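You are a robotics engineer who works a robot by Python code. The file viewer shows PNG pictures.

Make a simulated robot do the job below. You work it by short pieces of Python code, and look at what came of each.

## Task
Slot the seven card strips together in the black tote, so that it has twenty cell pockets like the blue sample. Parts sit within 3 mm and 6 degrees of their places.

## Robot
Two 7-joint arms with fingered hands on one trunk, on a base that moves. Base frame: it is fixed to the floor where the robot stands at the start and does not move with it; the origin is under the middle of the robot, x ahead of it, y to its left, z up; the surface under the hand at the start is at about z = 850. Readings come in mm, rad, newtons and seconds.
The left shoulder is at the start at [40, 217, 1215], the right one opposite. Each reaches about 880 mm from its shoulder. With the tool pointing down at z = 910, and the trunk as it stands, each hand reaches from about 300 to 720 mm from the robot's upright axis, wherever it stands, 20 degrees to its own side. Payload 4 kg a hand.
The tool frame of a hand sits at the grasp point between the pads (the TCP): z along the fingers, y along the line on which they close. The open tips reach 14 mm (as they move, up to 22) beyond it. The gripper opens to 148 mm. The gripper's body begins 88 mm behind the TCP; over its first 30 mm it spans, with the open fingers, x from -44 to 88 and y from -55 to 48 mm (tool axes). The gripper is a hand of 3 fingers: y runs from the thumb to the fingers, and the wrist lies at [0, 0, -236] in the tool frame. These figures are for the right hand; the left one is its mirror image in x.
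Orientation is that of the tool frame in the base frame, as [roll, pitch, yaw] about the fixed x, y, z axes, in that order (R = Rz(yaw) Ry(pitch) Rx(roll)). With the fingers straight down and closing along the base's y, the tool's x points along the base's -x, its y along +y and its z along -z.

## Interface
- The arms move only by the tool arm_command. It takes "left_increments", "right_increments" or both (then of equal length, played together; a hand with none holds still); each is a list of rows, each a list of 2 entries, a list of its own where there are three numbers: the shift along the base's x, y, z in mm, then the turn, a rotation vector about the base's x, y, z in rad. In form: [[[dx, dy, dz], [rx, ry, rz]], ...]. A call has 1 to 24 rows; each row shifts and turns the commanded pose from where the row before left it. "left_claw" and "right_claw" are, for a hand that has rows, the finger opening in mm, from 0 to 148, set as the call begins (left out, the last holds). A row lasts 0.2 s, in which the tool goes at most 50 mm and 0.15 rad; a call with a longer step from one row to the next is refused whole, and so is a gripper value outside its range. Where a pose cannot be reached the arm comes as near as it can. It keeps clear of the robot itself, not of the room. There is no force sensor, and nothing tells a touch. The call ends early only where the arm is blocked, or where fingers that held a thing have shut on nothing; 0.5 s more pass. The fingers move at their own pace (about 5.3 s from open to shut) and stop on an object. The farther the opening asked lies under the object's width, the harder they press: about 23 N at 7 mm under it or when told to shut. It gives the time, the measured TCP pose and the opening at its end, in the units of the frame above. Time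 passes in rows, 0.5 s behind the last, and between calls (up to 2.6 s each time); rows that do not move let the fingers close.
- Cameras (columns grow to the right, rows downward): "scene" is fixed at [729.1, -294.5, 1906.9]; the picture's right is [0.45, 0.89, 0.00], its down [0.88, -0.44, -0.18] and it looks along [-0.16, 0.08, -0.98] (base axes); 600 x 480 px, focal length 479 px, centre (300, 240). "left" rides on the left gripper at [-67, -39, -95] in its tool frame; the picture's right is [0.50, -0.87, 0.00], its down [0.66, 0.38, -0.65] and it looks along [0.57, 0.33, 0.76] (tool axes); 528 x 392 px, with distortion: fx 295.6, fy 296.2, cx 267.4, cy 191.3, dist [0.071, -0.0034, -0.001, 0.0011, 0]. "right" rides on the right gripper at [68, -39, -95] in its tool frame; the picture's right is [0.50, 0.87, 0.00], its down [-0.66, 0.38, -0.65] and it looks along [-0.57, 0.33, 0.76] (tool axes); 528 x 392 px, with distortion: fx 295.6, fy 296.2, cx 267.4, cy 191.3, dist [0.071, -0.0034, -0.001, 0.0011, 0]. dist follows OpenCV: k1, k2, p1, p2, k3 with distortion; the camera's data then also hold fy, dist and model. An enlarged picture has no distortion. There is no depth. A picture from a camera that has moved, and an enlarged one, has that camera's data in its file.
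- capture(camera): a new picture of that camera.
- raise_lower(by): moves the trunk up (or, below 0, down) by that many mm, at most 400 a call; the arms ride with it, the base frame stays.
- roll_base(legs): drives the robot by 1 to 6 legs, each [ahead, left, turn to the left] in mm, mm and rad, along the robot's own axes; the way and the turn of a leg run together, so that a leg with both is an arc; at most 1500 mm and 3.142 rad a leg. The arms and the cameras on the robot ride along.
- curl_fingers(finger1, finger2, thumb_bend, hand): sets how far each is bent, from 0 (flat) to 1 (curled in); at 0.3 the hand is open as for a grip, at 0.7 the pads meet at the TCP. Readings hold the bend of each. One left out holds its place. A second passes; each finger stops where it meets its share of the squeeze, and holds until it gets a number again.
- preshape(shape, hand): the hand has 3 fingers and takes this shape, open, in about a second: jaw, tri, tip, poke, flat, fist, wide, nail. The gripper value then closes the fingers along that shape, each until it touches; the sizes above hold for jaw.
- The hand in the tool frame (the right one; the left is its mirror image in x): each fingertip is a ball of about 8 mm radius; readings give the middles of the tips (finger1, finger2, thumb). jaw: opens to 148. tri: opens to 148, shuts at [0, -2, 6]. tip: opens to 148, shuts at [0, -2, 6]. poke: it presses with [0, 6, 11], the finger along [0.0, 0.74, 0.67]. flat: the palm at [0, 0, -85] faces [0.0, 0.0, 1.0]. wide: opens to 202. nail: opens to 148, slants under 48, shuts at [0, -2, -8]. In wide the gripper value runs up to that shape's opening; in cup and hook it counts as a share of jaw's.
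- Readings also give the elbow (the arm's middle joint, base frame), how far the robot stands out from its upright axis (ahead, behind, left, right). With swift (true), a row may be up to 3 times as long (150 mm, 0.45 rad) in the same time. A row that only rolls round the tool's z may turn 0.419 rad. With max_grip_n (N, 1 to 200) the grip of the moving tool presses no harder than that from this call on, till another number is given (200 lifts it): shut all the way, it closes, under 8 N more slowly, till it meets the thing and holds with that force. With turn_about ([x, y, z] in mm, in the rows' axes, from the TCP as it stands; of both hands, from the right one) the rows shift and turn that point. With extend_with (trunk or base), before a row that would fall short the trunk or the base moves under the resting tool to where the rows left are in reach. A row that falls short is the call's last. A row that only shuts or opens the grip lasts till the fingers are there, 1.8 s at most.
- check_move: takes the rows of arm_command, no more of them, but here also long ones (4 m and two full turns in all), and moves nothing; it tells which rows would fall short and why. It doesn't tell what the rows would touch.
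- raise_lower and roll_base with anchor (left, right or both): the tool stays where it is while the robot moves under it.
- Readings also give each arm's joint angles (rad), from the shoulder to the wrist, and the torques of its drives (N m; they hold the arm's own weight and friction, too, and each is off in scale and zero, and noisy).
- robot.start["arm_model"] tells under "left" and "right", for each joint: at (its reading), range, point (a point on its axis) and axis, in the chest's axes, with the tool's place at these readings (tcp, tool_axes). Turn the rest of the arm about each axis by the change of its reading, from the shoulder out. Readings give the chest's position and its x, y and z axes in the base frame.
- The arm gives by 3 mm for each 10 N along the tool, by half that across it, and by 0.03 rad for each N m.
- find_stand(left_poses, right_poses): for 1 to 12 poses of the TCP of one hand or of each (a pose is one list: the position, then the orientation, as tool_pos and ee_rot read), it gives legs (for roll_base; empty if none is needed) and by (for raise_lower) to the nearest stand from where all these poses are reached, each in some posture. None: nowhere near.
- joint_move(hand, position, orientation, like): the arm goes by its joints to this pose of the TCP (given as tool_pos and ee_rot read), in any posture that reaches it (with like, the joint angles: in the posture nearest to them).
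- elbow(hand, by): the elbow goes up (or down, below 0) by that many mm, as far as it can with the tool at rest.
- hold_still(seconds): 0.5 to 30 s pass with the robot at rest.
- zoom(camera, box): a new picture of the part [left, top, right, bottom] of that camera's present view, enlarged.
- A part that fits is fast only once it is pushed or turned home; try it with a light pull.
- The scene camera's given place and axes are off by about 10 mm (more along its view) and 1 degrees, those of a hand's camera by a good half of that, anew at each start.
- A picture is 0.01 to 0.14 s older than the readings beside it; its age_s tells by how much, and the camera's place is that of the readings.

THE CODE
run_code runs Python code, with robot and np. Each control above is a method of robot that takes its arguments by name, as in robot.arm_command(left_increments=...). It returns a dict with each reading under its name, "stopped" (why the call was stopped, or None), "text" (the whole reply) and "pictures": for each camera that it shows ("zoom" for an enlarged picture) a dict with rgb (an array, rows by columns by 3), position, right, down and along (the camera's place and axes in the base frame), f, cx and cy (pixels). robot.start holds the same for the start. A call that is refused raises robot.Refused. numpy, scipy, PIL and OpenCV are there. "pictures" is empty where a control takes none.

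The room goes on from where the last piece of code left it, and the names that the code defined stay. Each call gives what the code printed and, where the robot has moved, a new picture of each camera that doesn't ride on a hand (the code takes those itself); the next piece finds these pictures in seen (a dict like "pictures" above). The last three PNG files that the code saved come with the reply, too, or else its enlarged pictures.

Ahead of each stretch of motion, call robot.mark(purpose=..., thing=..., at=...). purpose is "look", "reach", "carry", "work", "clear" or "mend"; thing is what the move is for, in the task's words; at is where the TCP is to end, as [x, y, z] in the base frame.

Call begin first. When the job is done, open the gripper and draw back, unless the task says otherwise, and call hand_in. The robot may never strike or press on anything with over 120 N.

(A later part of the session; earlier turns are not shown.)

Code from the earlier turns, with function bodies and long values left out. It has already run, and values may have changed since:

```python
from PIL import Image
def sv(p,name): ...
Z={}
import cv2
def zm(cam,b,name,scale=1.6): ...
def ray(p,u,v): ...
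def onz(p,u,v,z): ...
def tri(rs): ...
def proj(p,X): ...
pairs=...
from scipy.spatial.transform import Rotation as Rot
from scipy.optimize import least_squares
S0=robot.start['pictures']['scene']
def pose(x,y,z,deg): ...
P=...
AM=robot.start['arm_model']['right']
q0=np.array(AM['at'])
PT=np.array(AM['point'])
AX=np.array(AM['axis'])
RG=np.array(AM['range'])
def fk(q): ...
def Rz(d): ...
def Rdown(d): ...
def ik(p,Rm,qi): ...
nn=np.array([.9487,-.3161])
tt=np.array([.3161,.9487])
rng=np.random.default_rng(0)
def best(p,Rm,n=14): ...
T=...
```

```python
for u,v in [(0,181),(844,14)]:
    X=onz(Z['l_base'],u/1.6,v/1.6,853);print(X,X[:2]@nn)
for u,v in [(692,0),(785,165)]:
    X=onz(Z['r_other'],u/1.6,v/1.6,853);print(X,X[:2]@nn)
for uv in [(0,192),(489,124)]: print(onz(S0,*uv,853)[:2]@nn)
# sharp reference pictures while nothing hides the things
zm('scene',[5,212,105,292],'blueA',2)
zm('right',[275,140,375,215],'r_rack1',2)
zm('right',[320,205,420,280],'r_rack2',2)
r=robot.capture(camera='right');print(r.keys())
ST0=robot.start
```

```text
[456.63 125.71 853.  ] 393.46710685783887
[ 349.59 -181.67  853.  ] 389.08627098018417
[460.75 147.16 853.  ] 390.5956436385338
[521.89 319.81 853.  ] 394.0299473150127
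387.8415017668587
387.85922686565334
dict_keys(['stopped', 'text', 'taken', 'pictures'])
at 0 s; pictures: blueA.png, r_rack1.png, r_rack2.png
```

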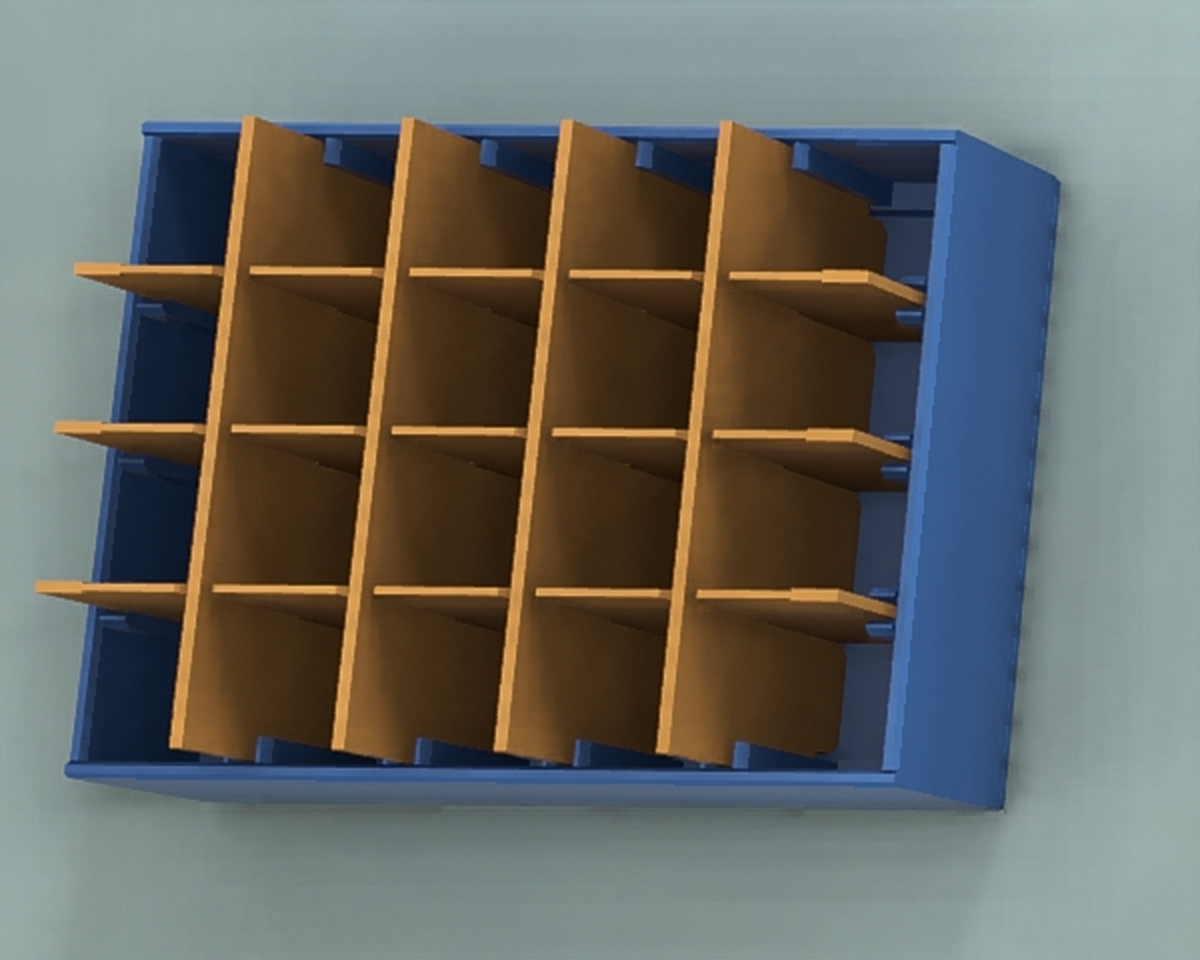

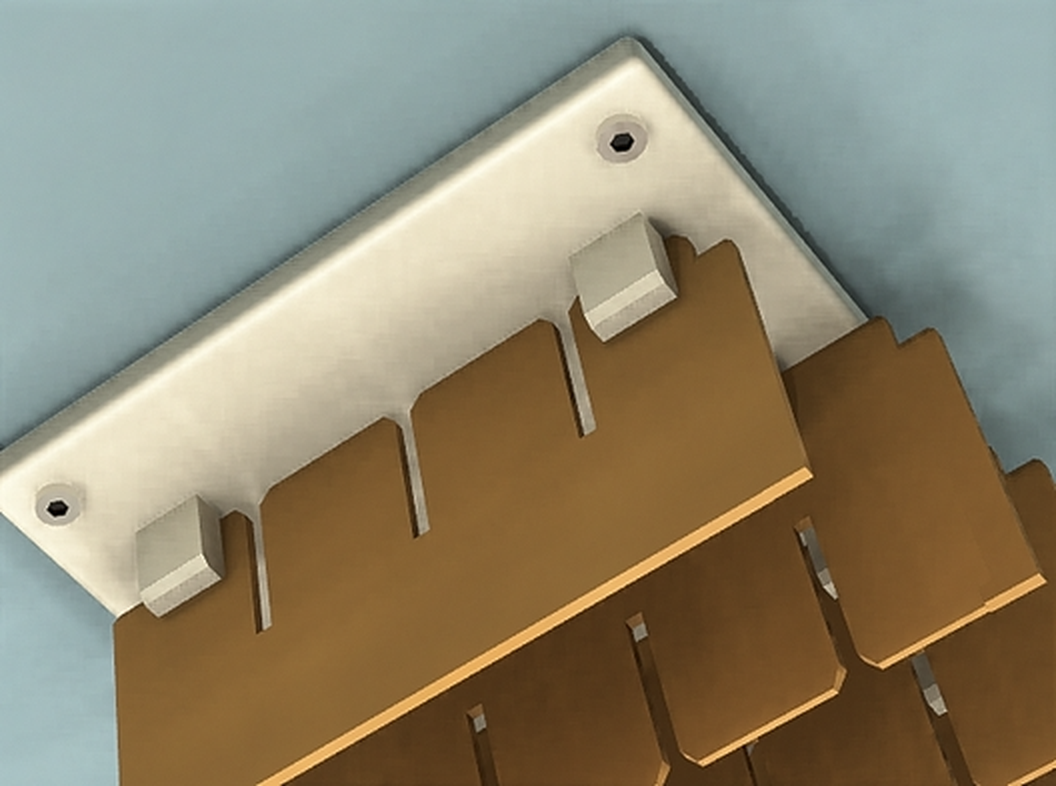

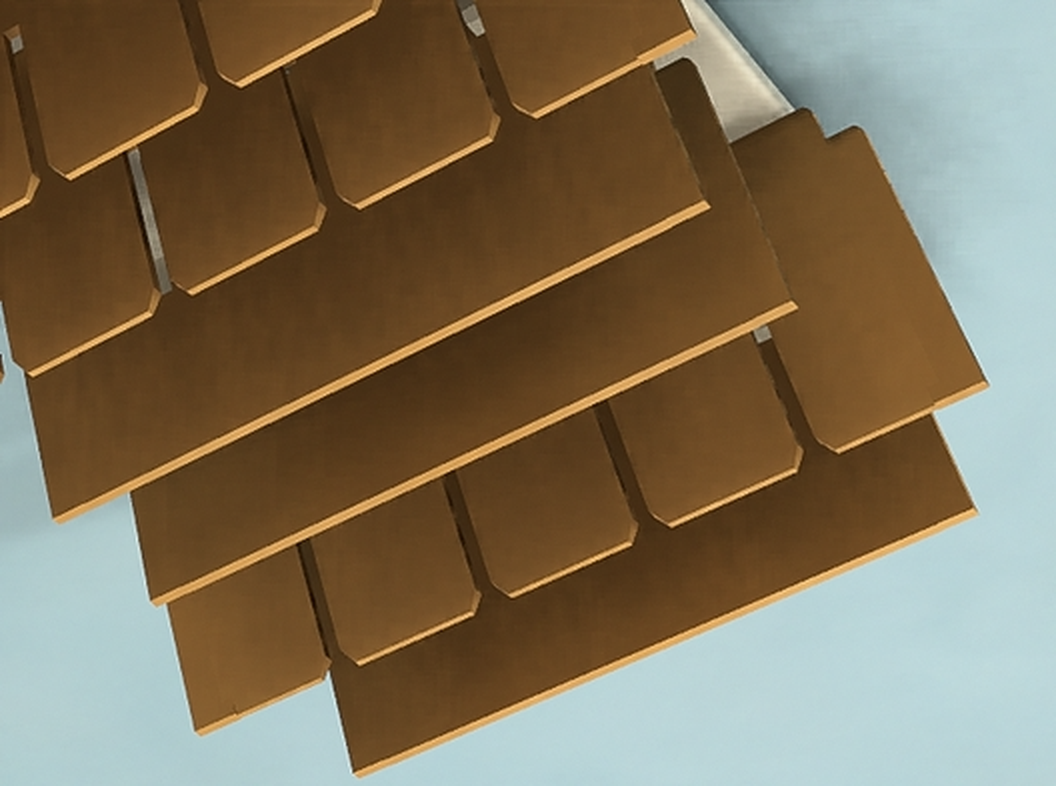

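```python
def show(r,keys=('stopped','t','right_tool_pos','right_ee_rot','right_finger_gap','right_bend','right_fingertips','right_joint angles','right_joint torques')):
    print(' | '.join(f"{k.replace('right_','')}: {np.round(r[k],3).tolist() if k!='stopped' else r[k]}" for k in keys))
robot.mark(purpose='reach',thing='card strips in the rack',at=[553,-134,1142])
ST=robot.roll_base(legs=[[-92,-311,1.047]])
print(ST['text'])
p=robot.capture(camera='right')['pictures']['right'];sv(p,'r.png')
```

```text
t: 3.2
left_tool_pos: [264.3, 109.5, 1090.9]
left_ee_rot: [-3.14, -0.003, -2.111]
left_finger_gap: 147.9
left_shape: jaw
left_bend: [0.3, 0.3, 0.3]
left_fingertips: [[-71.1, 41.8, 6.1], [71.6, 41.3, 6.3], [-0.4, -82.0, 5.8]]
left_joint angles: [1.84, 0.347, -1.564, 1.78, -1.951, 1.972, -0.778]
left_joint torques: [17.97, -0.35, 9.65, 0.35, 0.15, 0.46, -0.13]
left_elbow: [-5.6, 187.3, 1310.6]
right_tool_pos: [546.9, -141.0, 1139.9]
right_ee_rot: [3.139, -0.003, -2.11]
right_finger_gap: 147.9
right_shape: jaw
right_bend: [0.3, 0.3, 0.3]
right_fingertips: [[71.9, 41.1, 5.6], [-71.2, 41.0, 5.8], [-0.2, -82.1, 6.3]]
right_joint angles: [-0.325, 2.327, 0.403, 2.053, -1.356, 1.47, 1.801]
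right_joint torques: [7.85, 6.11, 3.05, -3.05, -0.12, 0.26, -0.08]
right_elbow: [550.3, -418.1, 1452.0]
trunk travel left (down, up): [-386.0, 120.0]
robot x, y, heading: [66.5, -302.2, 1.03]
stands out: [546.0, 276.0, 367.0, 555.0]
chest position: [70.2, -295.3, 1213.5]
chest axes: [[0.5139, 0.8578, -0.0045], [-0.8578, 0.5139, 0.0], [0.0023, 0.0039, 1.0]]
at 3 s; pictures: scene, r.png
```

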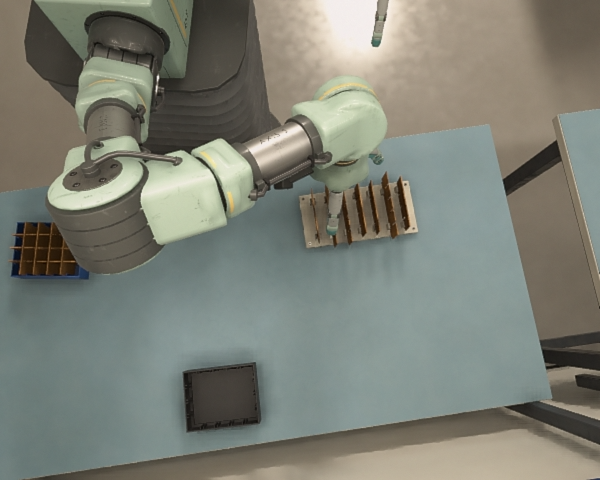

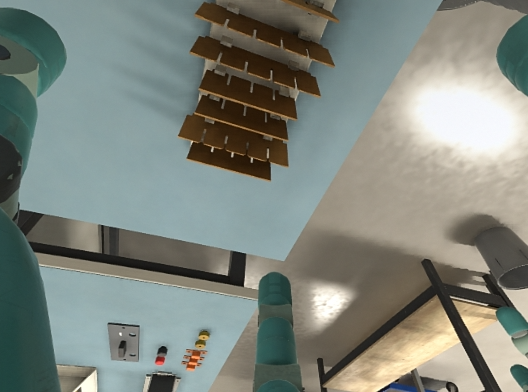

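```python
def Rof(st): return Rot.from_euler('xyz',st['right_ee_rot']).as_matrix()
def shot(cam,b,name,scale=2,save=True):
    r=robot.zoom(camera=cam,box=[float(x) for x in b]); p=dict(r['pictures']['zoom']); p['cam']=cam;p['st']=ST; Z[name]=p
    if save:
        im=Image.fromarray(np.asarray(p['rgb']).astype(np.uint8))
        im.resize((int(im.width*scale),int(im.height*scale)),Image.LANCZOS).save(name+'.png')
    return p
for n in ('r_rack','r_tote','r_rack1','r_rack2'): Z[n]=dict(Z[n],cam='right',st=ST0)
for n in ('rack','rackA','rackB','tote','toteA','blueA'): Z[n]=dict(Z[n],cam='scene',st=ST0)
p=shot('right',[175,0,350,130],'v1a');p=shot('right',[160,80,310,191],'v1b')
for p in (Z['r_rack'],Z['v1a']):
    Rt=Rof(p['st']);print(Rt.T@(p['position']-np.array(p['st']['right_tool_pos'])),np.round(Rt.T@p['right'],4).tolist(),np.round(Rt.T@p['along'],4).tolist())
def rows_to(p0,R0,p1,R1,step=35,ang=.13,n=None):
    d=np.array(p1,float)-p0;rv=Rot.from_matrix(R1@R0.T).as_rotvec()
    if n is None: n=int(max(1,np.ceil(np.linalg.norm(d)/step),np.ceil(np.linalg.norm(rv)/ang)))
    return [[(d/n).tolist(),(rv/n).tolist()] for i in range(n)]
p0=np.array(ST['right_tool_pos']);R0=Rof(ST)
W=[((547,-127,1000),341),((547,-127,920),341),((547,-127,1000),341),((810,-510,1000),249.6),((810,-510,915),249.6),((810,-510,980),249.6),((597,20,980),341),((597,20,920),341),((597,20,1000),341),((768,-540,1000),339.7),((768,-540,915),339.7),((768,-540,980),339.7),((535,-161,980),341),((535,-161,920),341)]
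rows=[]
for p,a in W:
    rows+=rows_to(p0,R0,p,Rdown(a),n=1);p0=np.array(p,float);R0=Rdown(a)
r=robot.check_move(right_increments=rows);print(r['text'],r.keys())
```

```text
[ 67.27 -39.69 -94.4 ] [0.5005, 0.8657, 0.0014] [-0.568, 0.3272, 0.7552]
[ 67.81 -40.38 -97.  ] [0.4998, 0.8661, 0.0017] [-0.5671, 0.3258, 0.7563]
every row is in reach
right fingertips at the last pose, as now bent (base frame): [[588.0, -225.0, 916.0], [454.0, -178.0, 917.0], [561.0, -85.0, 916.0]] dict_keys(['stopped', 'text', 'every row is in reach', 'right fingertips at the last pose, as now bent (base frame)', 'pictures'])
at 3 s; pictures: scene, v1a.png, v1b.png
```

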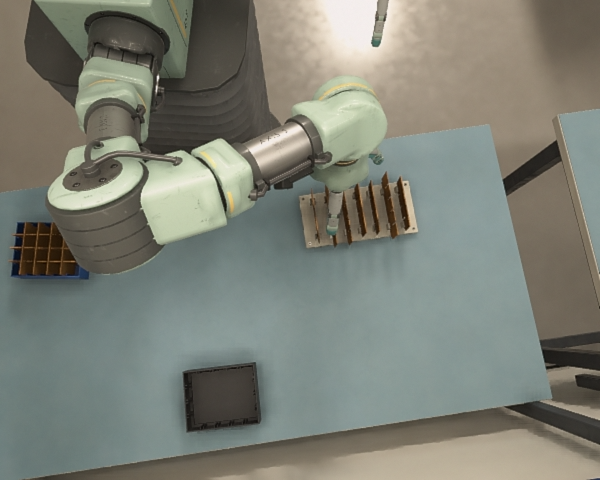

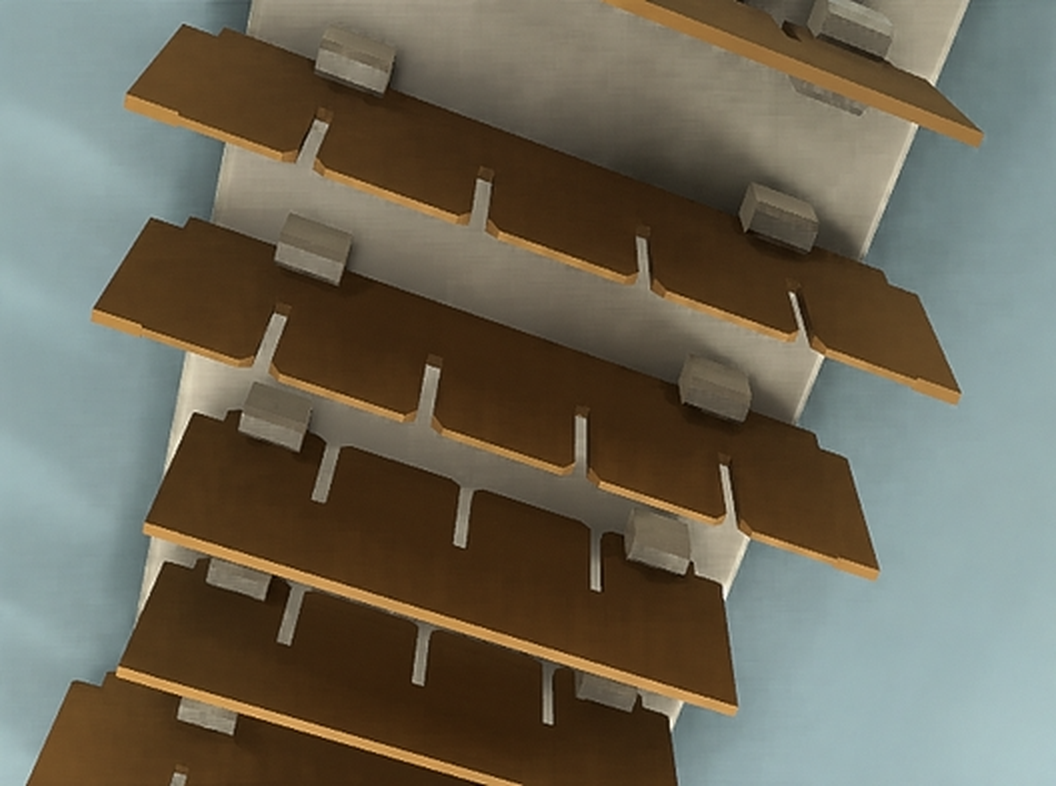

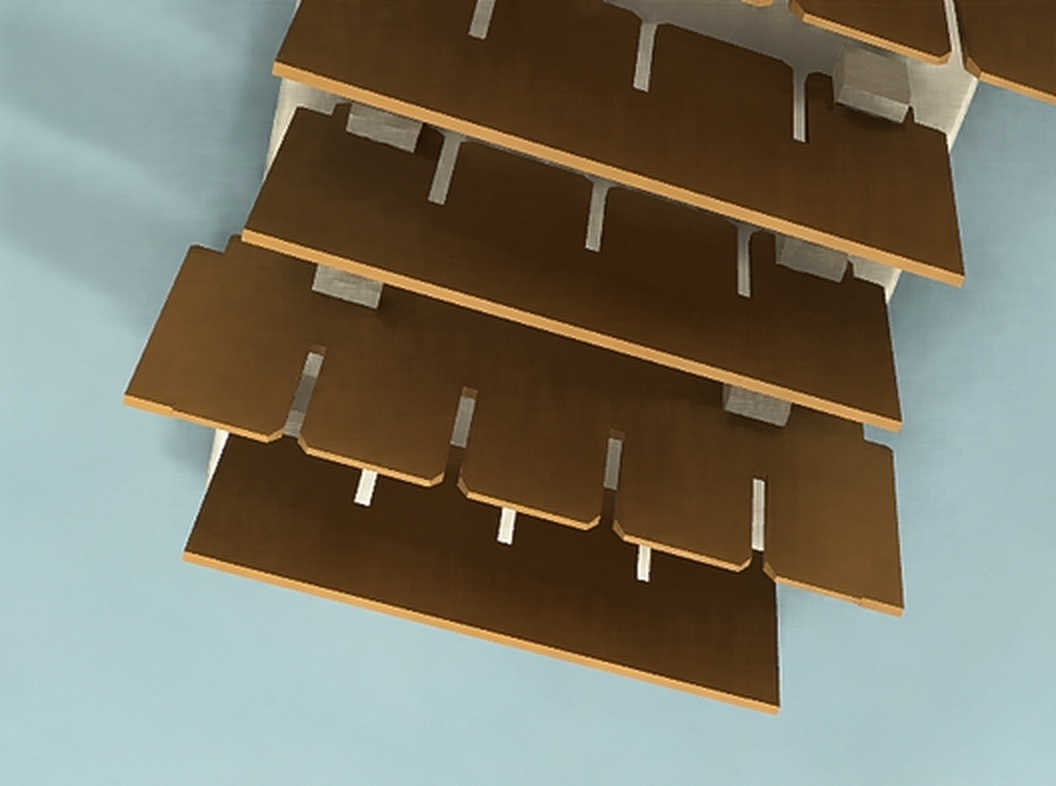

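```python
CP=np.array(ST['right_tool_pos'],float)+[0,0,1];CR=Rof(ST)   # commanded pose, as tracked
LOG=[]
def ease(n):
    if n<4: return np.arange(1,n+1)/n
    w=np.ones(n);w[0]=w[-1]=.45;w[1]=w[-2]=.85;return np.cumsum(w)/w.sum()
def send(poses,claw=None,**kw):
    global CP,CR,ST
    rows=[];p,Rm=CP,CR
    for a,B in poses:
        rows.append([(np.array(a)-p).tolist(),Rot.from_matrix(B@Rm.T).as_rotvec().tolist()]);p,Rm=np.array(a,float),B
    if claw is not None: kw['right_claw']=claw
    ST=robot.arm_command(right_increments=rows,**kw);CP,CR=p,Rm;ST['CP']=CP.copy();ST['CR']=CR.copy();LOG.append(ST)
    show(ST);print('  cmd',CP,'err',np.array(ST['right_tool_pos'])-CP,np.degrees(Rot.from_matrix(Rof(ST)@CR.T).as_rotvec()))
    return ST
def line(p1,R1=None,step=35,ang=.12,n=None,p0=None,R0=None):
    p0=CP if p0 is None else np.array(p0,float);R0=CR if R0 is None else R0;R1=R0 if R1 is None else R1
    d=np.array(p1,float)-p0;rv=Rot.from_matrix(R1@R0.T).as_rotvec()
    if n is None:
        n=int(max(1,np.ceil(np.linalg.norm(d)/step),np.ceil(np.linalg.norm(rv)/ang)));n+=(n>=4)
    return [(p0+d*s,Rot.from_rotvec(rv*s).as_matrix()@R0) for s in ease(n)]
robot.mark(purpose='reach',thing='first long card strip',at=[556,-100,985])
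send(line([556,-100,985],Rdown(341),ang=.13),claw=24)
p=robot.capture(camera='right')['pictures']['right'];Image.fromarray(p['rgb']).resize((1056,784),Image.LANCZOS).save('r.png')
shot('scene',[290,120,440,240],'s');
p=robot.capture(camera='left')['pictures']['left'];sv(p,'l.png')
```

```text
stopped: None | t: 7.3 | tool_pos: [555.2, -101.3, 986.6] | ee_rot: [3.141, 0.006, -0.337] | finger_gap: 24.5 | bend: [0.64, 0.64, 0.63] | fingertips: [[17.3, 10.4, 6.1], [-16.8, 9.2, 6.8], [0.0, -20.3, 5.8]] | joint angles: [-0.791, 2.327, 0.469, 2.059, -1.573, 1.105, 0.354] | joint torques: [10.65, 5.24, 3.54, -1.53, 0.01, 0.31, 0.04]
  cmd [ 556. -100.  985.] err [-0.8 -1.3  1.6] [ 0.08  0.34 -0.31]
at 7 s; pictures: scene, r.png, s.png, l.png
```

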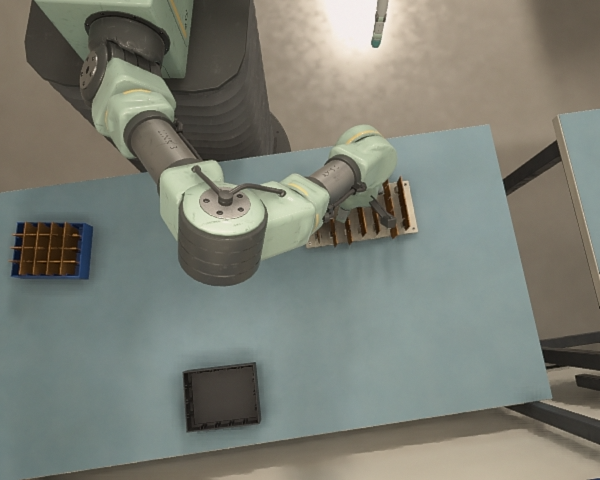

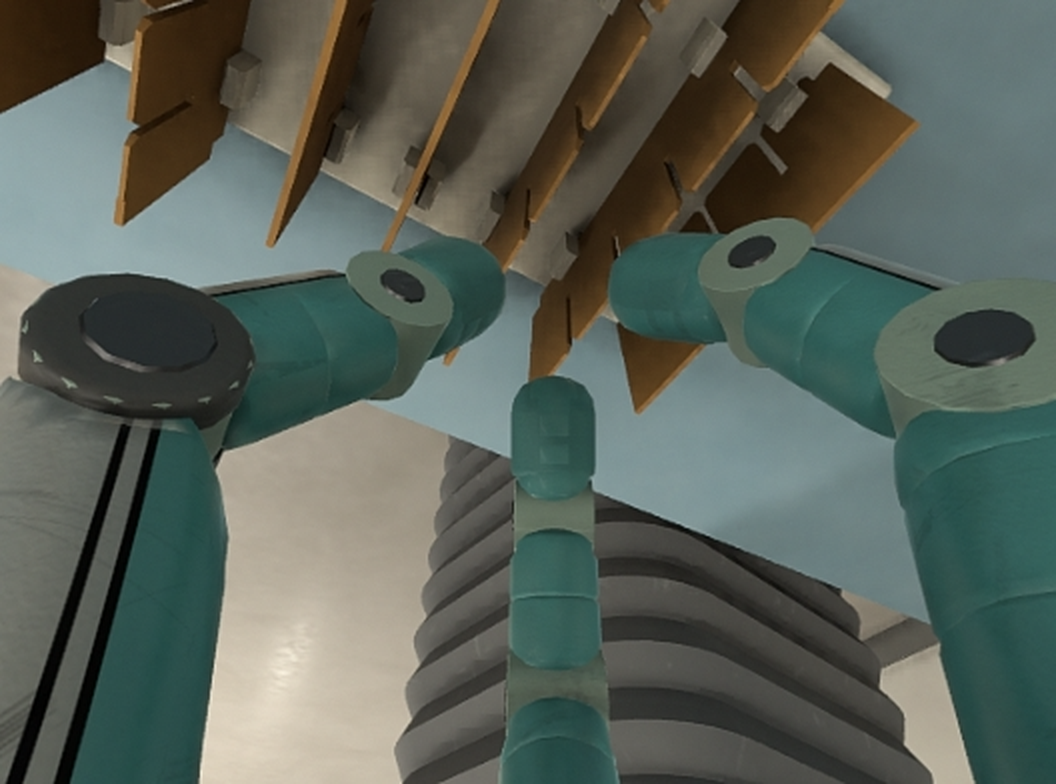

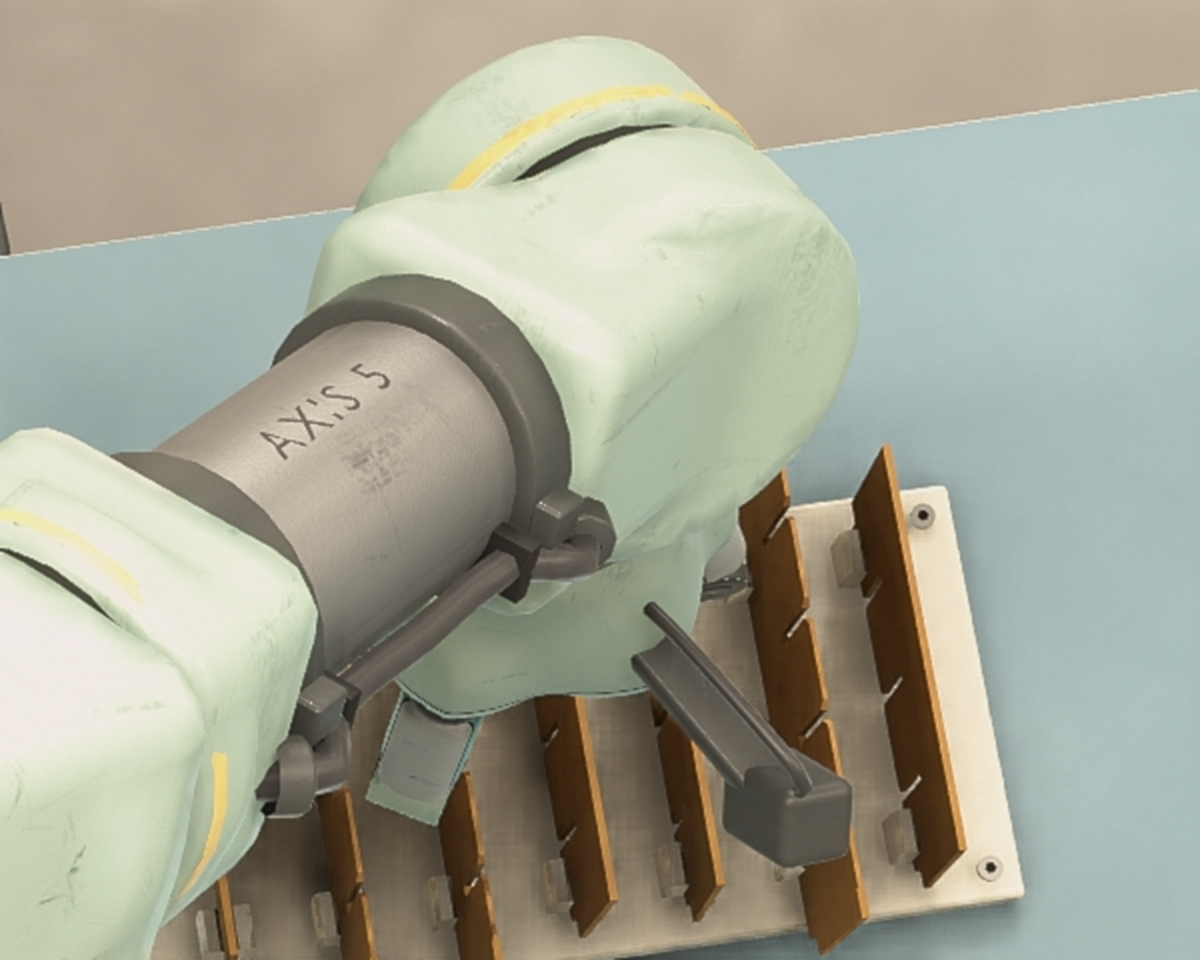

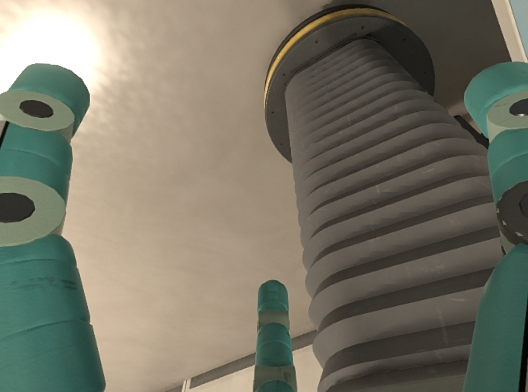

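```python
shot('right',[40,0,270,170],'v2a');shot('right',[240,0,480,178],'v2b');shot('right',[160,95,410,280],'v2c');
```

```text
at 7 s; pictures: v2a.png, v2b.png, v2c.png
```

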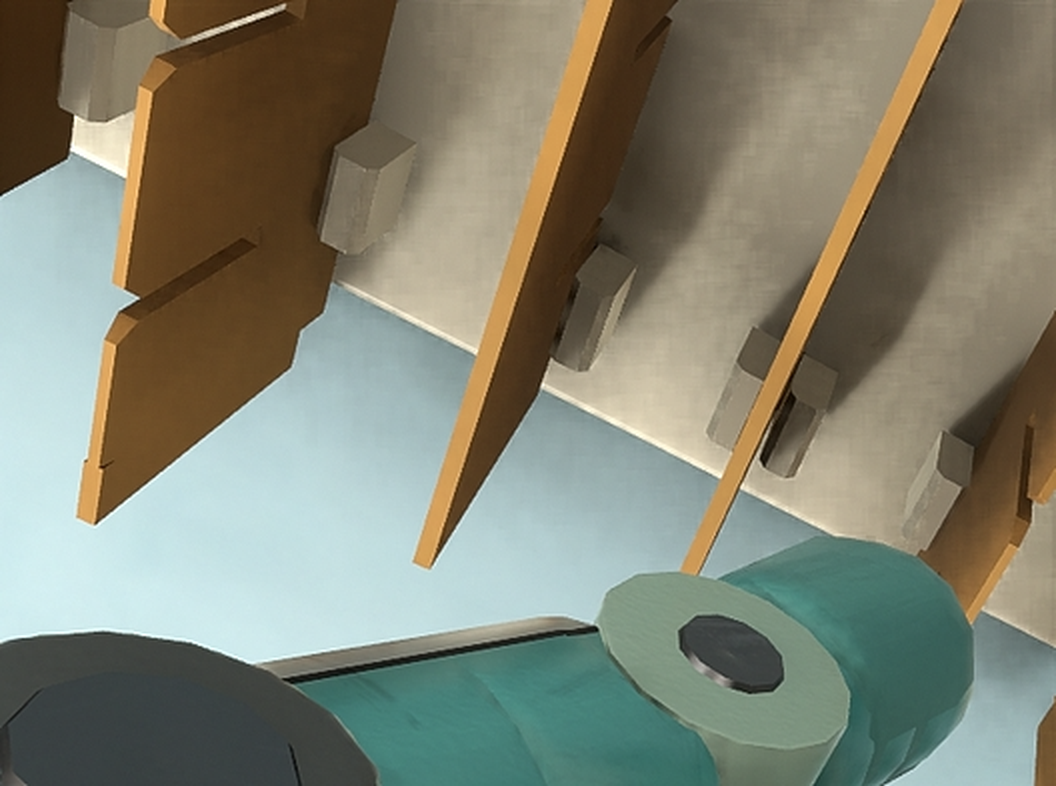

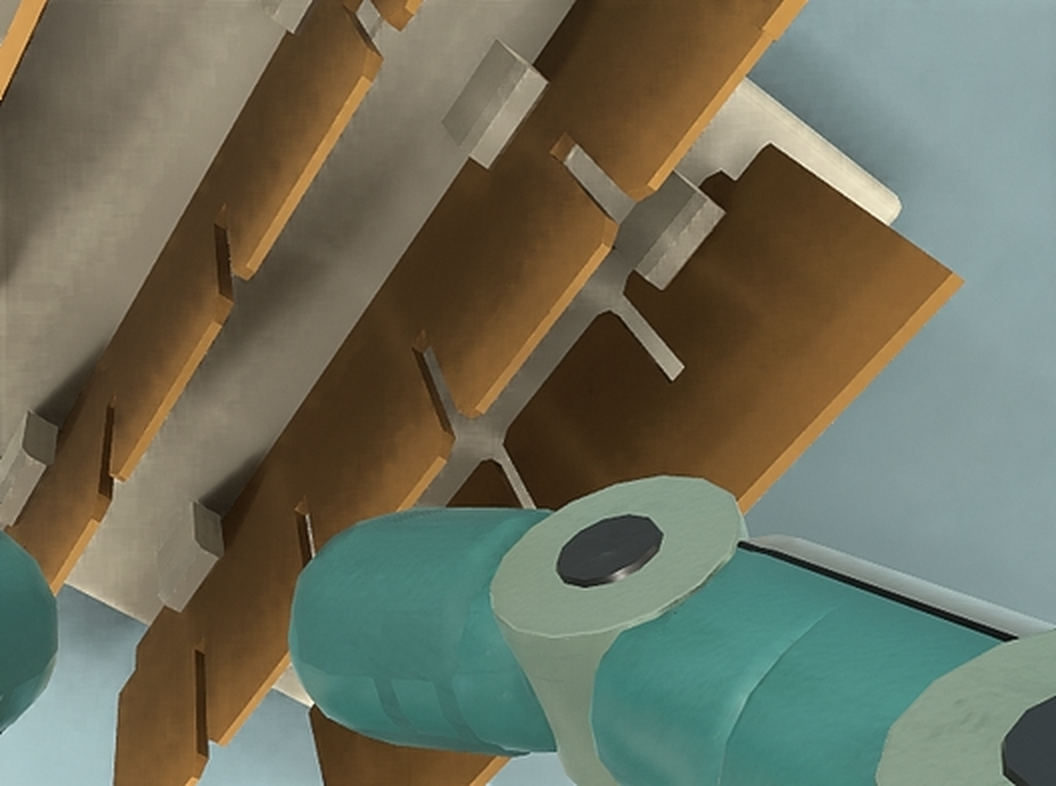

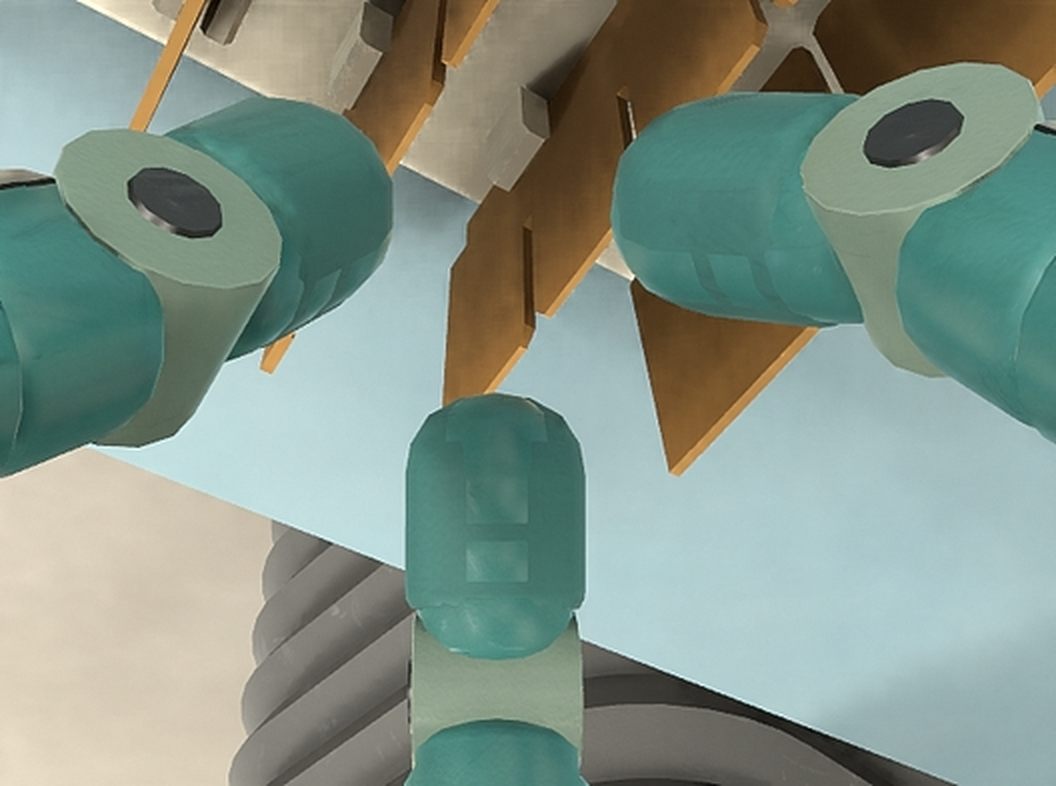

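```python
OBS=[]
for k,((n,u,v),(a,b)) in pairs.items():
    OBS.append((n,k,u,v));OBS.append(('r_tote' if 'tote' in k else 'r_rack',k,a,b))
for n,d in {'v1a':dict(s1n=(982,139),s2f=(127,100),s2n=(960,398),s3f=(93,315),s3n=(878,574),s4f=(145,527),s4n=(737,710),s5f=(119,671)),
 'v1b':dict(s4f=(274,68),s4n=(963,282),s5f=(243,236),s5n=(900,426),s6f=(125,398),s6n=(903,611),s7f=(185,554),s7n=(779,710)),
 'v2a':dict(s6n=(87,521),s5n=(423,565)),'v2b':dict(s1f=(958,277)),'v2c':dict(s1n=(675,473),s4n=(267,371)),
 'r_rack1':dict(screwA=(622,141),screwB=(58,507),s1n=(810,472),s2n=(1043,576)),
 'r_rack2':dict(s3n=(693,34),s4n=(708,204),s4f=(57,520),s5n=(795,305),s5f=(154,602),s6n=(986,383),s6f=(199,732),s7n=(976,511),s7f=(356,774))}.items():
    for k,(u,v) in d.items(): OBS.append((n,k,u,v))
def camR(p):
    M=np.stack([p['right'],p['down'],p['along']],1);U,_,V=np.linalg.svd(M);return U@V
def cam_adj(p,mount,dv=None):
    Rc=camR(p);o=np.array(p['position'],float)+Rc@mount[:3];Rc=Rc@Rot.from_rotvec(mount[3:]/1000).as_matrix()
    if dv is not None: o=o+dv[:3];Rc=Rot.from_rotvec(dv[3:]/1000).as_matrix()@Rc
    return dict(position=o,right=Rc[:,0],down=Rc[:,1],along=Rc[:,2],f=p['f'],cx=p['cx'],cy=p['cy'],rgb=p['rgb'])
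def BA(OBS,sp=.8,sr=1.5):
    keys=sorted({o[1] for o in OBS});ts=sorted({Z[o[0]]['st']['t'] for o in OBS if Z[o[0]]['cam']=='right'})
    X0=np.array([tri([ray(Z[n],u/2,v/2) for n,kk,u,v in OBS if kk==k])[0] for k in keys])
    def un(x): return x[:6],x[6:12],x[12:12+6*len(ts)].reshape(-1,6),x[12+6*len(ts):].reshape(-1,3)
    def f(x):
        mh,ms,dv,X=un(x);cs={n:(cam_adj(Z[n],mh,dv[ts.index(Z[n]['st']['t'])]) if Z[n]['cam']=='right' else cam_adj(Z[n],ms)) for n in {o[0] for o in OBS}}
        r=[(proj(cs[n],X[keys.index(k)])-[u/2,v/2])/.6 for n,k,u,v in OBS]
        return np.r_[np.ravel(r),mh[:3]/4,mh[3:]/8,ms[:3]/10,ms[3:]/15,dv[:,:3].ravel()/sp,dv[:,3:].ravel()/sr]
    s=least_squares(f,np.r_[np.zeros(12+6*len(ts)),X0.ravel()])
    sd=np.sqrt(np.diag(np.linalg.inv(s.jac.T@s.jac)))
    mh,ms,dv,X=un(s.x);print('rms',np.sqrt(np.mean(s.fun[:2*len(OBS)]**2))*.6,'hand',mh,sd[:6],'\nscene',ms,sd[6:12]);print(dv)
    return mh,ms,dict(zip(ts,dv)),dict(zip(keys,X))
MH,MS,DV,PX=BA(OBS)
for i in range(1,8):
    a,b=PX[f's{i}n'],PX[f's{i}f'];d=b-a;print(i,(a+b)/2,np.linalg.norm(d).round(2),np.degrees(np.arctan2(d[1],d[0])).round(2),d[2].round(2))
for k in PX:
    if k[0]!='s' or k[1]=='c':print(k,PX[k])
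p=Z['v2c'];Rt=Rof(ST);print(Rt.T@(p['position']-np.array(ST['right_tool_pos'])))
c=cam_adj(p,MH);print(2*proj(c,np.array(ST['right_fingertips'])@Rt.T+ST['right_tool_pos']),2*proj(p,np.array(ST['right_fingertips'])@Rt.T+ST['right_tool_pos']))
```

```text
rms 4.685095042771469 hand [-17.88  -1.51   0.16 -12.16  24.52  35.12] [1.11 2.66 2.86 2.17 3.57 3.74] 
scene [-90.74  20.77  -6.69  11.2   83.91  28.72] [4.27 3.73 4.82 3.5  4.05 4.68]
[[  2.42   1.44  -1.36  -3.77  14.38 -11.1 ]
 [ -1.59  -3.08   3.9   12.22 -13.74  -8.63]
 [ -0.7    2.22  -2.55 -11.21   0.12  19.43]]
1 [ 543.53 -166.2   921.01] 113.67 -20.31 -7.69
2 [ 555.88 -134.44  927.55] 141.35 -20.67 -3.46
3 [ 567.36 -103.98  928.91] 141.18 -20.59 -3.67
4 [577.69 -78.47 936.81] 112.9 -15.09 -16.92
5 [589.69 -43.44 928.3 ] 113.13 -23.45 1.99
6 [602.55 -10.05 929.57] 140.97 -22.18 0.38
7 [611.88  15.39 932.75] 112.93 -20.48 -3.75
screwA [ 489.58 -161.76  860.71]
screwB [ 586.48 -199.32  859.92]
toteBR [ 864.21 -475.32  882.41]
toteTR [ 754.08 -429.28  885.94]
toteTRb [ 755.16 -426.77  841.1 ]
[ 70.71 -39.65 -95.65]
[[774.66 267.48]
 [574.38 478.58]
 [415.23 277.18]] [[628.45 278.74]
 [444.77 485.45]
 [267.01 276.6 ]]
at 7 s; pictures: none, as the robot has not moved
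```

```python
OBS=[(n,'s3n' if (n,k)==('v2c','s4n') else k,u,v) for n,k,u,v in OBS]
MH,MS,DV,PX=BA(OBS)
def rep():
  for i in range(1,8):
    a,b=PX[f's{i}n'],PX[f's{i}f'];d=b-a;print(i,(a+b)/2,np.linalg.norm(d).round(2),np.degrees(np.arctan2(d[1],d[0])).round(2),d[2].round(2))
  for k in PX:
    if k[0]!='s' or k[1]=='c':print(k,PX[k])
rep()
c=cam_adj(p,MH);print(2*proj(c,np.array(ST['right_fingertips'])@Rt.T+ST['right_tool_pos']))
for n in ('v2a','v2b','v2c'):print(Z[n]['position'],Z[n]['along'].tolist())
```

```text
rms 0.25589734049791324 hand [-4.36  8.03  6.99  7.8  -1.07 -1.27] [1.09 2.64 2.85 2.14 3.65 3.78] 
scene [ 0.17  4.11 -0.87 -1.55 -2.02 11.42] [4.38 3.67 4.79 3.52 4.27 4.7 ]
[[-0.   -0.02 -0.11  0.01  0.49  0.26]
 [ 0.23  0.16  0.26  0.25 -0.5  -0.28]
 [-0.26 -0.13 -0.16 -0.16 -0.14  0.03]]
1 [ 540.49 -165.05  929.4 ] 110.66 -19.15 -0.39
2 [ 552.17 -131.39  929.26] 138.69 -19.22 0.04
3 [ 562.74 -101.3   929.62] 138.59 -19.11 -0.14
4 [573.25 -70.88 929.69] 110.68 -19.24 0.09
5 [582.52 -44.35 929.85] 110.46 -19.11 -0.02
6 [594.18 -10.77 929.8 ] 138.55 -19.16 0.09
7 [603.44  15.82 929.99] 110.63 -19.14 -0.2
screwA [ 486.71 -165.44  869.46]
screwB [ 582.78 -198.8   869.62]
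toteBR [ 864.84 -459.47  903.91]
toteTR [ 755.46 -417.49  903.31]
toteTRb [ 755.36 -417.73  860.7 ]
[[687.43 194.22]
 [486.03 424.64]
 [304.93 191.23]]
[ 635.6  -87.4 1081.8] [-0.6476, -0.1188, -0.7527]
[ 635.6  -87.4 1081.8] [-0.6476, -0.1188, -0.7527]
[ 635.6  -87.4 1081.8] [-0.6476, -0.1188, -0.7527]
at 7 s; pictures: none, as the robot has not moved
```

```python
CO=np.array([67.55,-39,-95.])
al=np.array([-.5672,.3275,.7557]);al/=np.linalg.norm(al);rt=np.array([.5,.8660254,0]);CRT=np.stack([rt,np.cross(al,rt),al],1)
def tool_from(p):
    Rt=camR(p)@CRT.T;return np.array(p['position'])-Rt@CO,Rt
def intool(p,m=None):
    return cam_adj(dict(p,position=CO,right=CRT[:,0],down=CRT[:,1],along=CRT[:,2]),MH if m is None else m)
for n in ('r_rack','v1a','v2c'):
    a,B=tool_from(Z[n]);print(a,Z[n]['st']['right_tool_pos'],np.degrees(Rot.from_matrix(B).as_euler('xyz')),np.degrees(Z[n]['st']['right_ee_rot']))
c=intool(Z['v2c']);print(2*proj(c,np.array(ST['right_fingertips'])))
Mi=np.eye(3)-2*np.outer(rt,rt)
o,d=ray(c,913/2,132/2);print(tri([(Mi@o,Mi@d),ray(c,175/2,201/2)]))
def onplane(c,u,v,n,h):
    o,d=ray(c,u/2,v/2);n=np.array(n,float);return o+d*(h-o@n)/(d@n)
for w in (8,9,10): print('thumb hub',onplane(c,175,201,[1,0,0],w),'f1 hub',Mi@onplane(c,913,132,Mi@[1,0,0],w))
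for uv in [(56,175),(75,135),(150,135),(240,180),(281,245),(220,287),(130,262)]: print(onplane(c,*uv,[1,0,0],8))
im=cv2.resize(Z['v2c']['rgb'],None,fx=2,fy=2,interpolation=cv2.INTER_CUBIC)
for t in ([17.5,10.1,6],[-17.5,10.1,6],[0,-20.2,6]):
    v=rng.normal(size=(6000,3));v/=np.linalg.norm(v,axis=1)[:,None]
    h=cv2.convexHull((2*proj(c,t+8*v)).astype(np.int32));cv2.polylines(im,[h],True,(255,0,0),1)
Image.fromarray(im).save('o.png')
```

```text
[ 383.38 -331.72 1141.16] [383.0, -331.0, 1141.7] [ 179.95    0.02 -180.  ] [179.91  -0.06 179.97]
[ 548.14 -142.04 1141.81] [546.9, -141.0, 1139.9] [ 179.97   -0.18 -120.91] [ 179.85   -0.17 -120.89]
[ 558.45 -101.52  987.16] [555.2, -101.3, 986.6] [-179.87    0.38  -19.27] [179.97   0.34 -19.31]
[[701.25 166.81]
 [494.32 405.68]
 [310.45 164.46]]
(array([ 26.11, -33.7 , -46.01]), [1.627060907893394, 1.6270609102400841])
thumb hub [  8.   -31.58 -21.25] f1 hub [  8.   -36.07 -15.73]
thumb hub [  9.   -31.7  -22.78] f1 hub [  9.   -35.96 -17.24]
thumb hub [ 10.   -31.82 -24.31] f1 hub [ 10.   -35.84 -18.75]
[  8.   -39.08 -24.31]
[  8.   -39.08 -19.08]
[  8.   -34.6  -14.91]
[  8.   -27.7  -15.16]
[  8.   -23.82 -20.66]
[  8.   -27.24 -28.18]
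[  8.   -33.02 -29.64]
at 7 s; pictures: o.png
```

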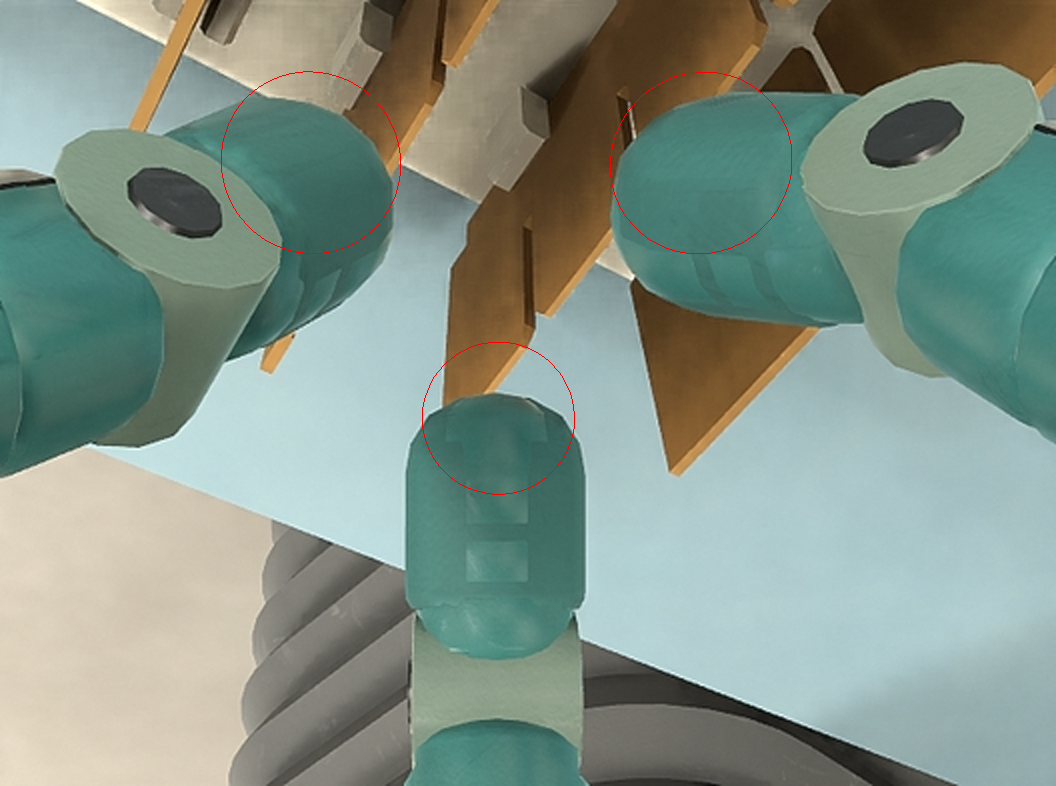

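```python
TOBS=[('v2c',[17.45,10.07,6],706,193),('v2c',[-17.45,10.07,6],496,470),('v2c',[0,-20.15,6],301,190)]
def BA(OBS,sp=.8,sr=1.5,st=3.):
    keys=sorted({o[1] for o in OBS});ts=sorted({Z[o[0]]['st']['t'] for o in OBS if Z[o[0]]['cam']=='right'})
    X0=np.array([tri([ray(Z[n],u/2,v/2) for n,kk,u,v in OBS if kk==k])[0] for k in keys])
    def un(x): return x[:6],x[6:12],x[12:12+6*len(ts)].reshape(-1,6),x[12+6*len(ts):].reshape(-1,3)
    def f(x):
        mh,ms,dv,X=un(x);cs={n:(cam_adj(Z[n],mh,dv[ts.index(Z[n]['st']['t'])]) if Z[n]['cam']=='right' else cam_adj(Z[n],ms)) for n in {o[0] for o in OBS}}
        r=[(proj(cs[n],X[keys.index(k)])-[u/2,v/2])/.5 for n,k,u,v in OBS]
        t=[(proj(intool(Z[n],mh),P_)-[u/2,v/2])/st for n,P_,u,v in TOBS]
        return np.r_[np.ravel(r),np.ravel(t),mh[:3]/4,mh[3:]/8,ms[:3]/10,ms[3:]/15,dv[:,:3].ravel()/sp,dv[:,3:].ravel()/sr]
    s=least_squares(f,np.r_[np.zeros(12+6*len(ts)),X0.ravel()])
    sd=np.sqrt(np.diag(np.linalg.inv(s.jac.T@s.jac)));N=2*len(OBS)
    mh,ms,dv,X=un(s.x);print('rms',np.sqrt(np.mean(s.fun[:N]**2))*.5,'tips',s.fun[N:N+2*len(TOBS)]*st,'\nhand',mh,sd[:6],'\nscene',ms,sd[6:12]);print(dv)
    return mh,ms,dict(zip(ts,dv)),dict(zip(keys,X))
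MH,MS,DV,PX=BA(OBS);rep()
c=intool(Z['v2c'])
for w in (7,8,9): print('thumb hub',onplane(c,175,201,[1,0,0],w),'f1 hub',Mi@onplane(c,913,132,Mi@[1,0,0],w))
a,B=tool_from(Z['v2c']);a=a+DV[ST['t']][:3]
for i in (2,3,4): print(i,B.T@(PX[f's{i}n']-a),B.T@(PX[f's{i}f']-a))
```

```text
rms 0.2544287854967227 tips [ 0.63  2.26  0.32 -6.77  0.01  3.57] 
hand [-4.02  4.22 12.28  8.68 -1.04 -1.15] [0.47 0.41 1.22 1.88 2.84 3.25] 
scene [ 0.87  5.16  6.98 -1.24 -2.77 11.54] [3.79 3.08 3.35 3.08 3.74 3.82]
[[-0.04 -0.1  -0.07 -0.05  0.36  0.32]
 [ 0.29 -0.03  0.16  0.18 -0.51 -0.34]
 [-0.27  0.13 -0.04 -0.2  -0.06 -0.09]]
1 [ 540.2  -165.02  923.26] 110.45 -19.17 -0.37
2 [ 551.87 -131.42  923.1 ] 138.45 -19.22 -0.03
3 [ 562.42 -101.38  923.43] 138.34 -19.11 -0.19
4 [572.92 -71.02 923.48] 110.49 -19.23 0.03
5 [582.17 -44.54 923.63] 110.27 -19.1 -0.09
6 [593.81 -11.02 923.56] 138.31 -19.15 0.01
7 [603.06  15.53 923.73] 110.43 -19.14 -0.25
screwA [ 486.48 -165.44  863.45]
screwB [ 582.39 -198.75  863.57]
toteBR [ 863.98 -458.94  897.7 ]
toteTR [ 754.79 -417.04  897.16]
toteTRb [ 754.66 -417.3   854.63]
thumb hub [  7.   -30.93 -13.61] f1 hub [  7.   -36.16  -8.64]
thumb hub [  8.   -31.06 -15.15] f1 hub [  8.   -36.04 -10.15]
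thumb hub [  9.   -31.18 -16.68] f1 hub [  9.   -35.92 -11.66]
2 [-64.85  30.63  64.36] [73.6  30.52 63.49]
3 [-64.74  -1.08  64.02] [73.59 -1.46 63.31]
4 [-50.93 -33.36  64.06] [ 59.55 -33.43  63.31]
at 7 s; pictures: none, as the robot has not moved
```

```python
CP=a.copy();CR=B.copy()
RY=340.84;RK=Rdown(RY)
g=(PX['s3n']+PX['s3f'])/2+4.7*RK[:,1]+[0,0,-3]
robot.mark(purpose='reach',thing='first long card strip',at=g.round(1).tolist())
mid=g+[0,0,22]
send(line(mid,RK,n=3)+line(g,RK,n=3,p0=mid,R0=RK),claw=18)
shot('right',[0,0,528,392],'v3');shot('right',[140,0,480,252],'v3b');print(tool_from(Z['v3'])[0])
```

```text
stopped: None | t: 9.0 | tool_pos: [559.9, -107.3, 920.3] | ee_rot: [3.14, 0.002, -0.331] | finger_gap: 17.5 | bend: [0.65, 0.65, 0.65] | fingertips: [[14.4, 7.4, 5.2], [-15.4, 7.9, 6.3], [0.1, -17.3, 6.2]] | joint angles: [-0.962, 2.323, 0.461, 2.051, -1.712, 0.979, 0.485] | joint torques: [10.05, 3.7, 2.97, -0.91, -0.1, 0.08, 0.03]
  cmd [ 560.88 -105.82  920.43] err [-0.98 -1.48 -0.13] [-0.05  0.14  0.2 ]
[ 560.95 -107.29  918.27]
at 9 s; pictures: scene, v3.png, v3b.png
```

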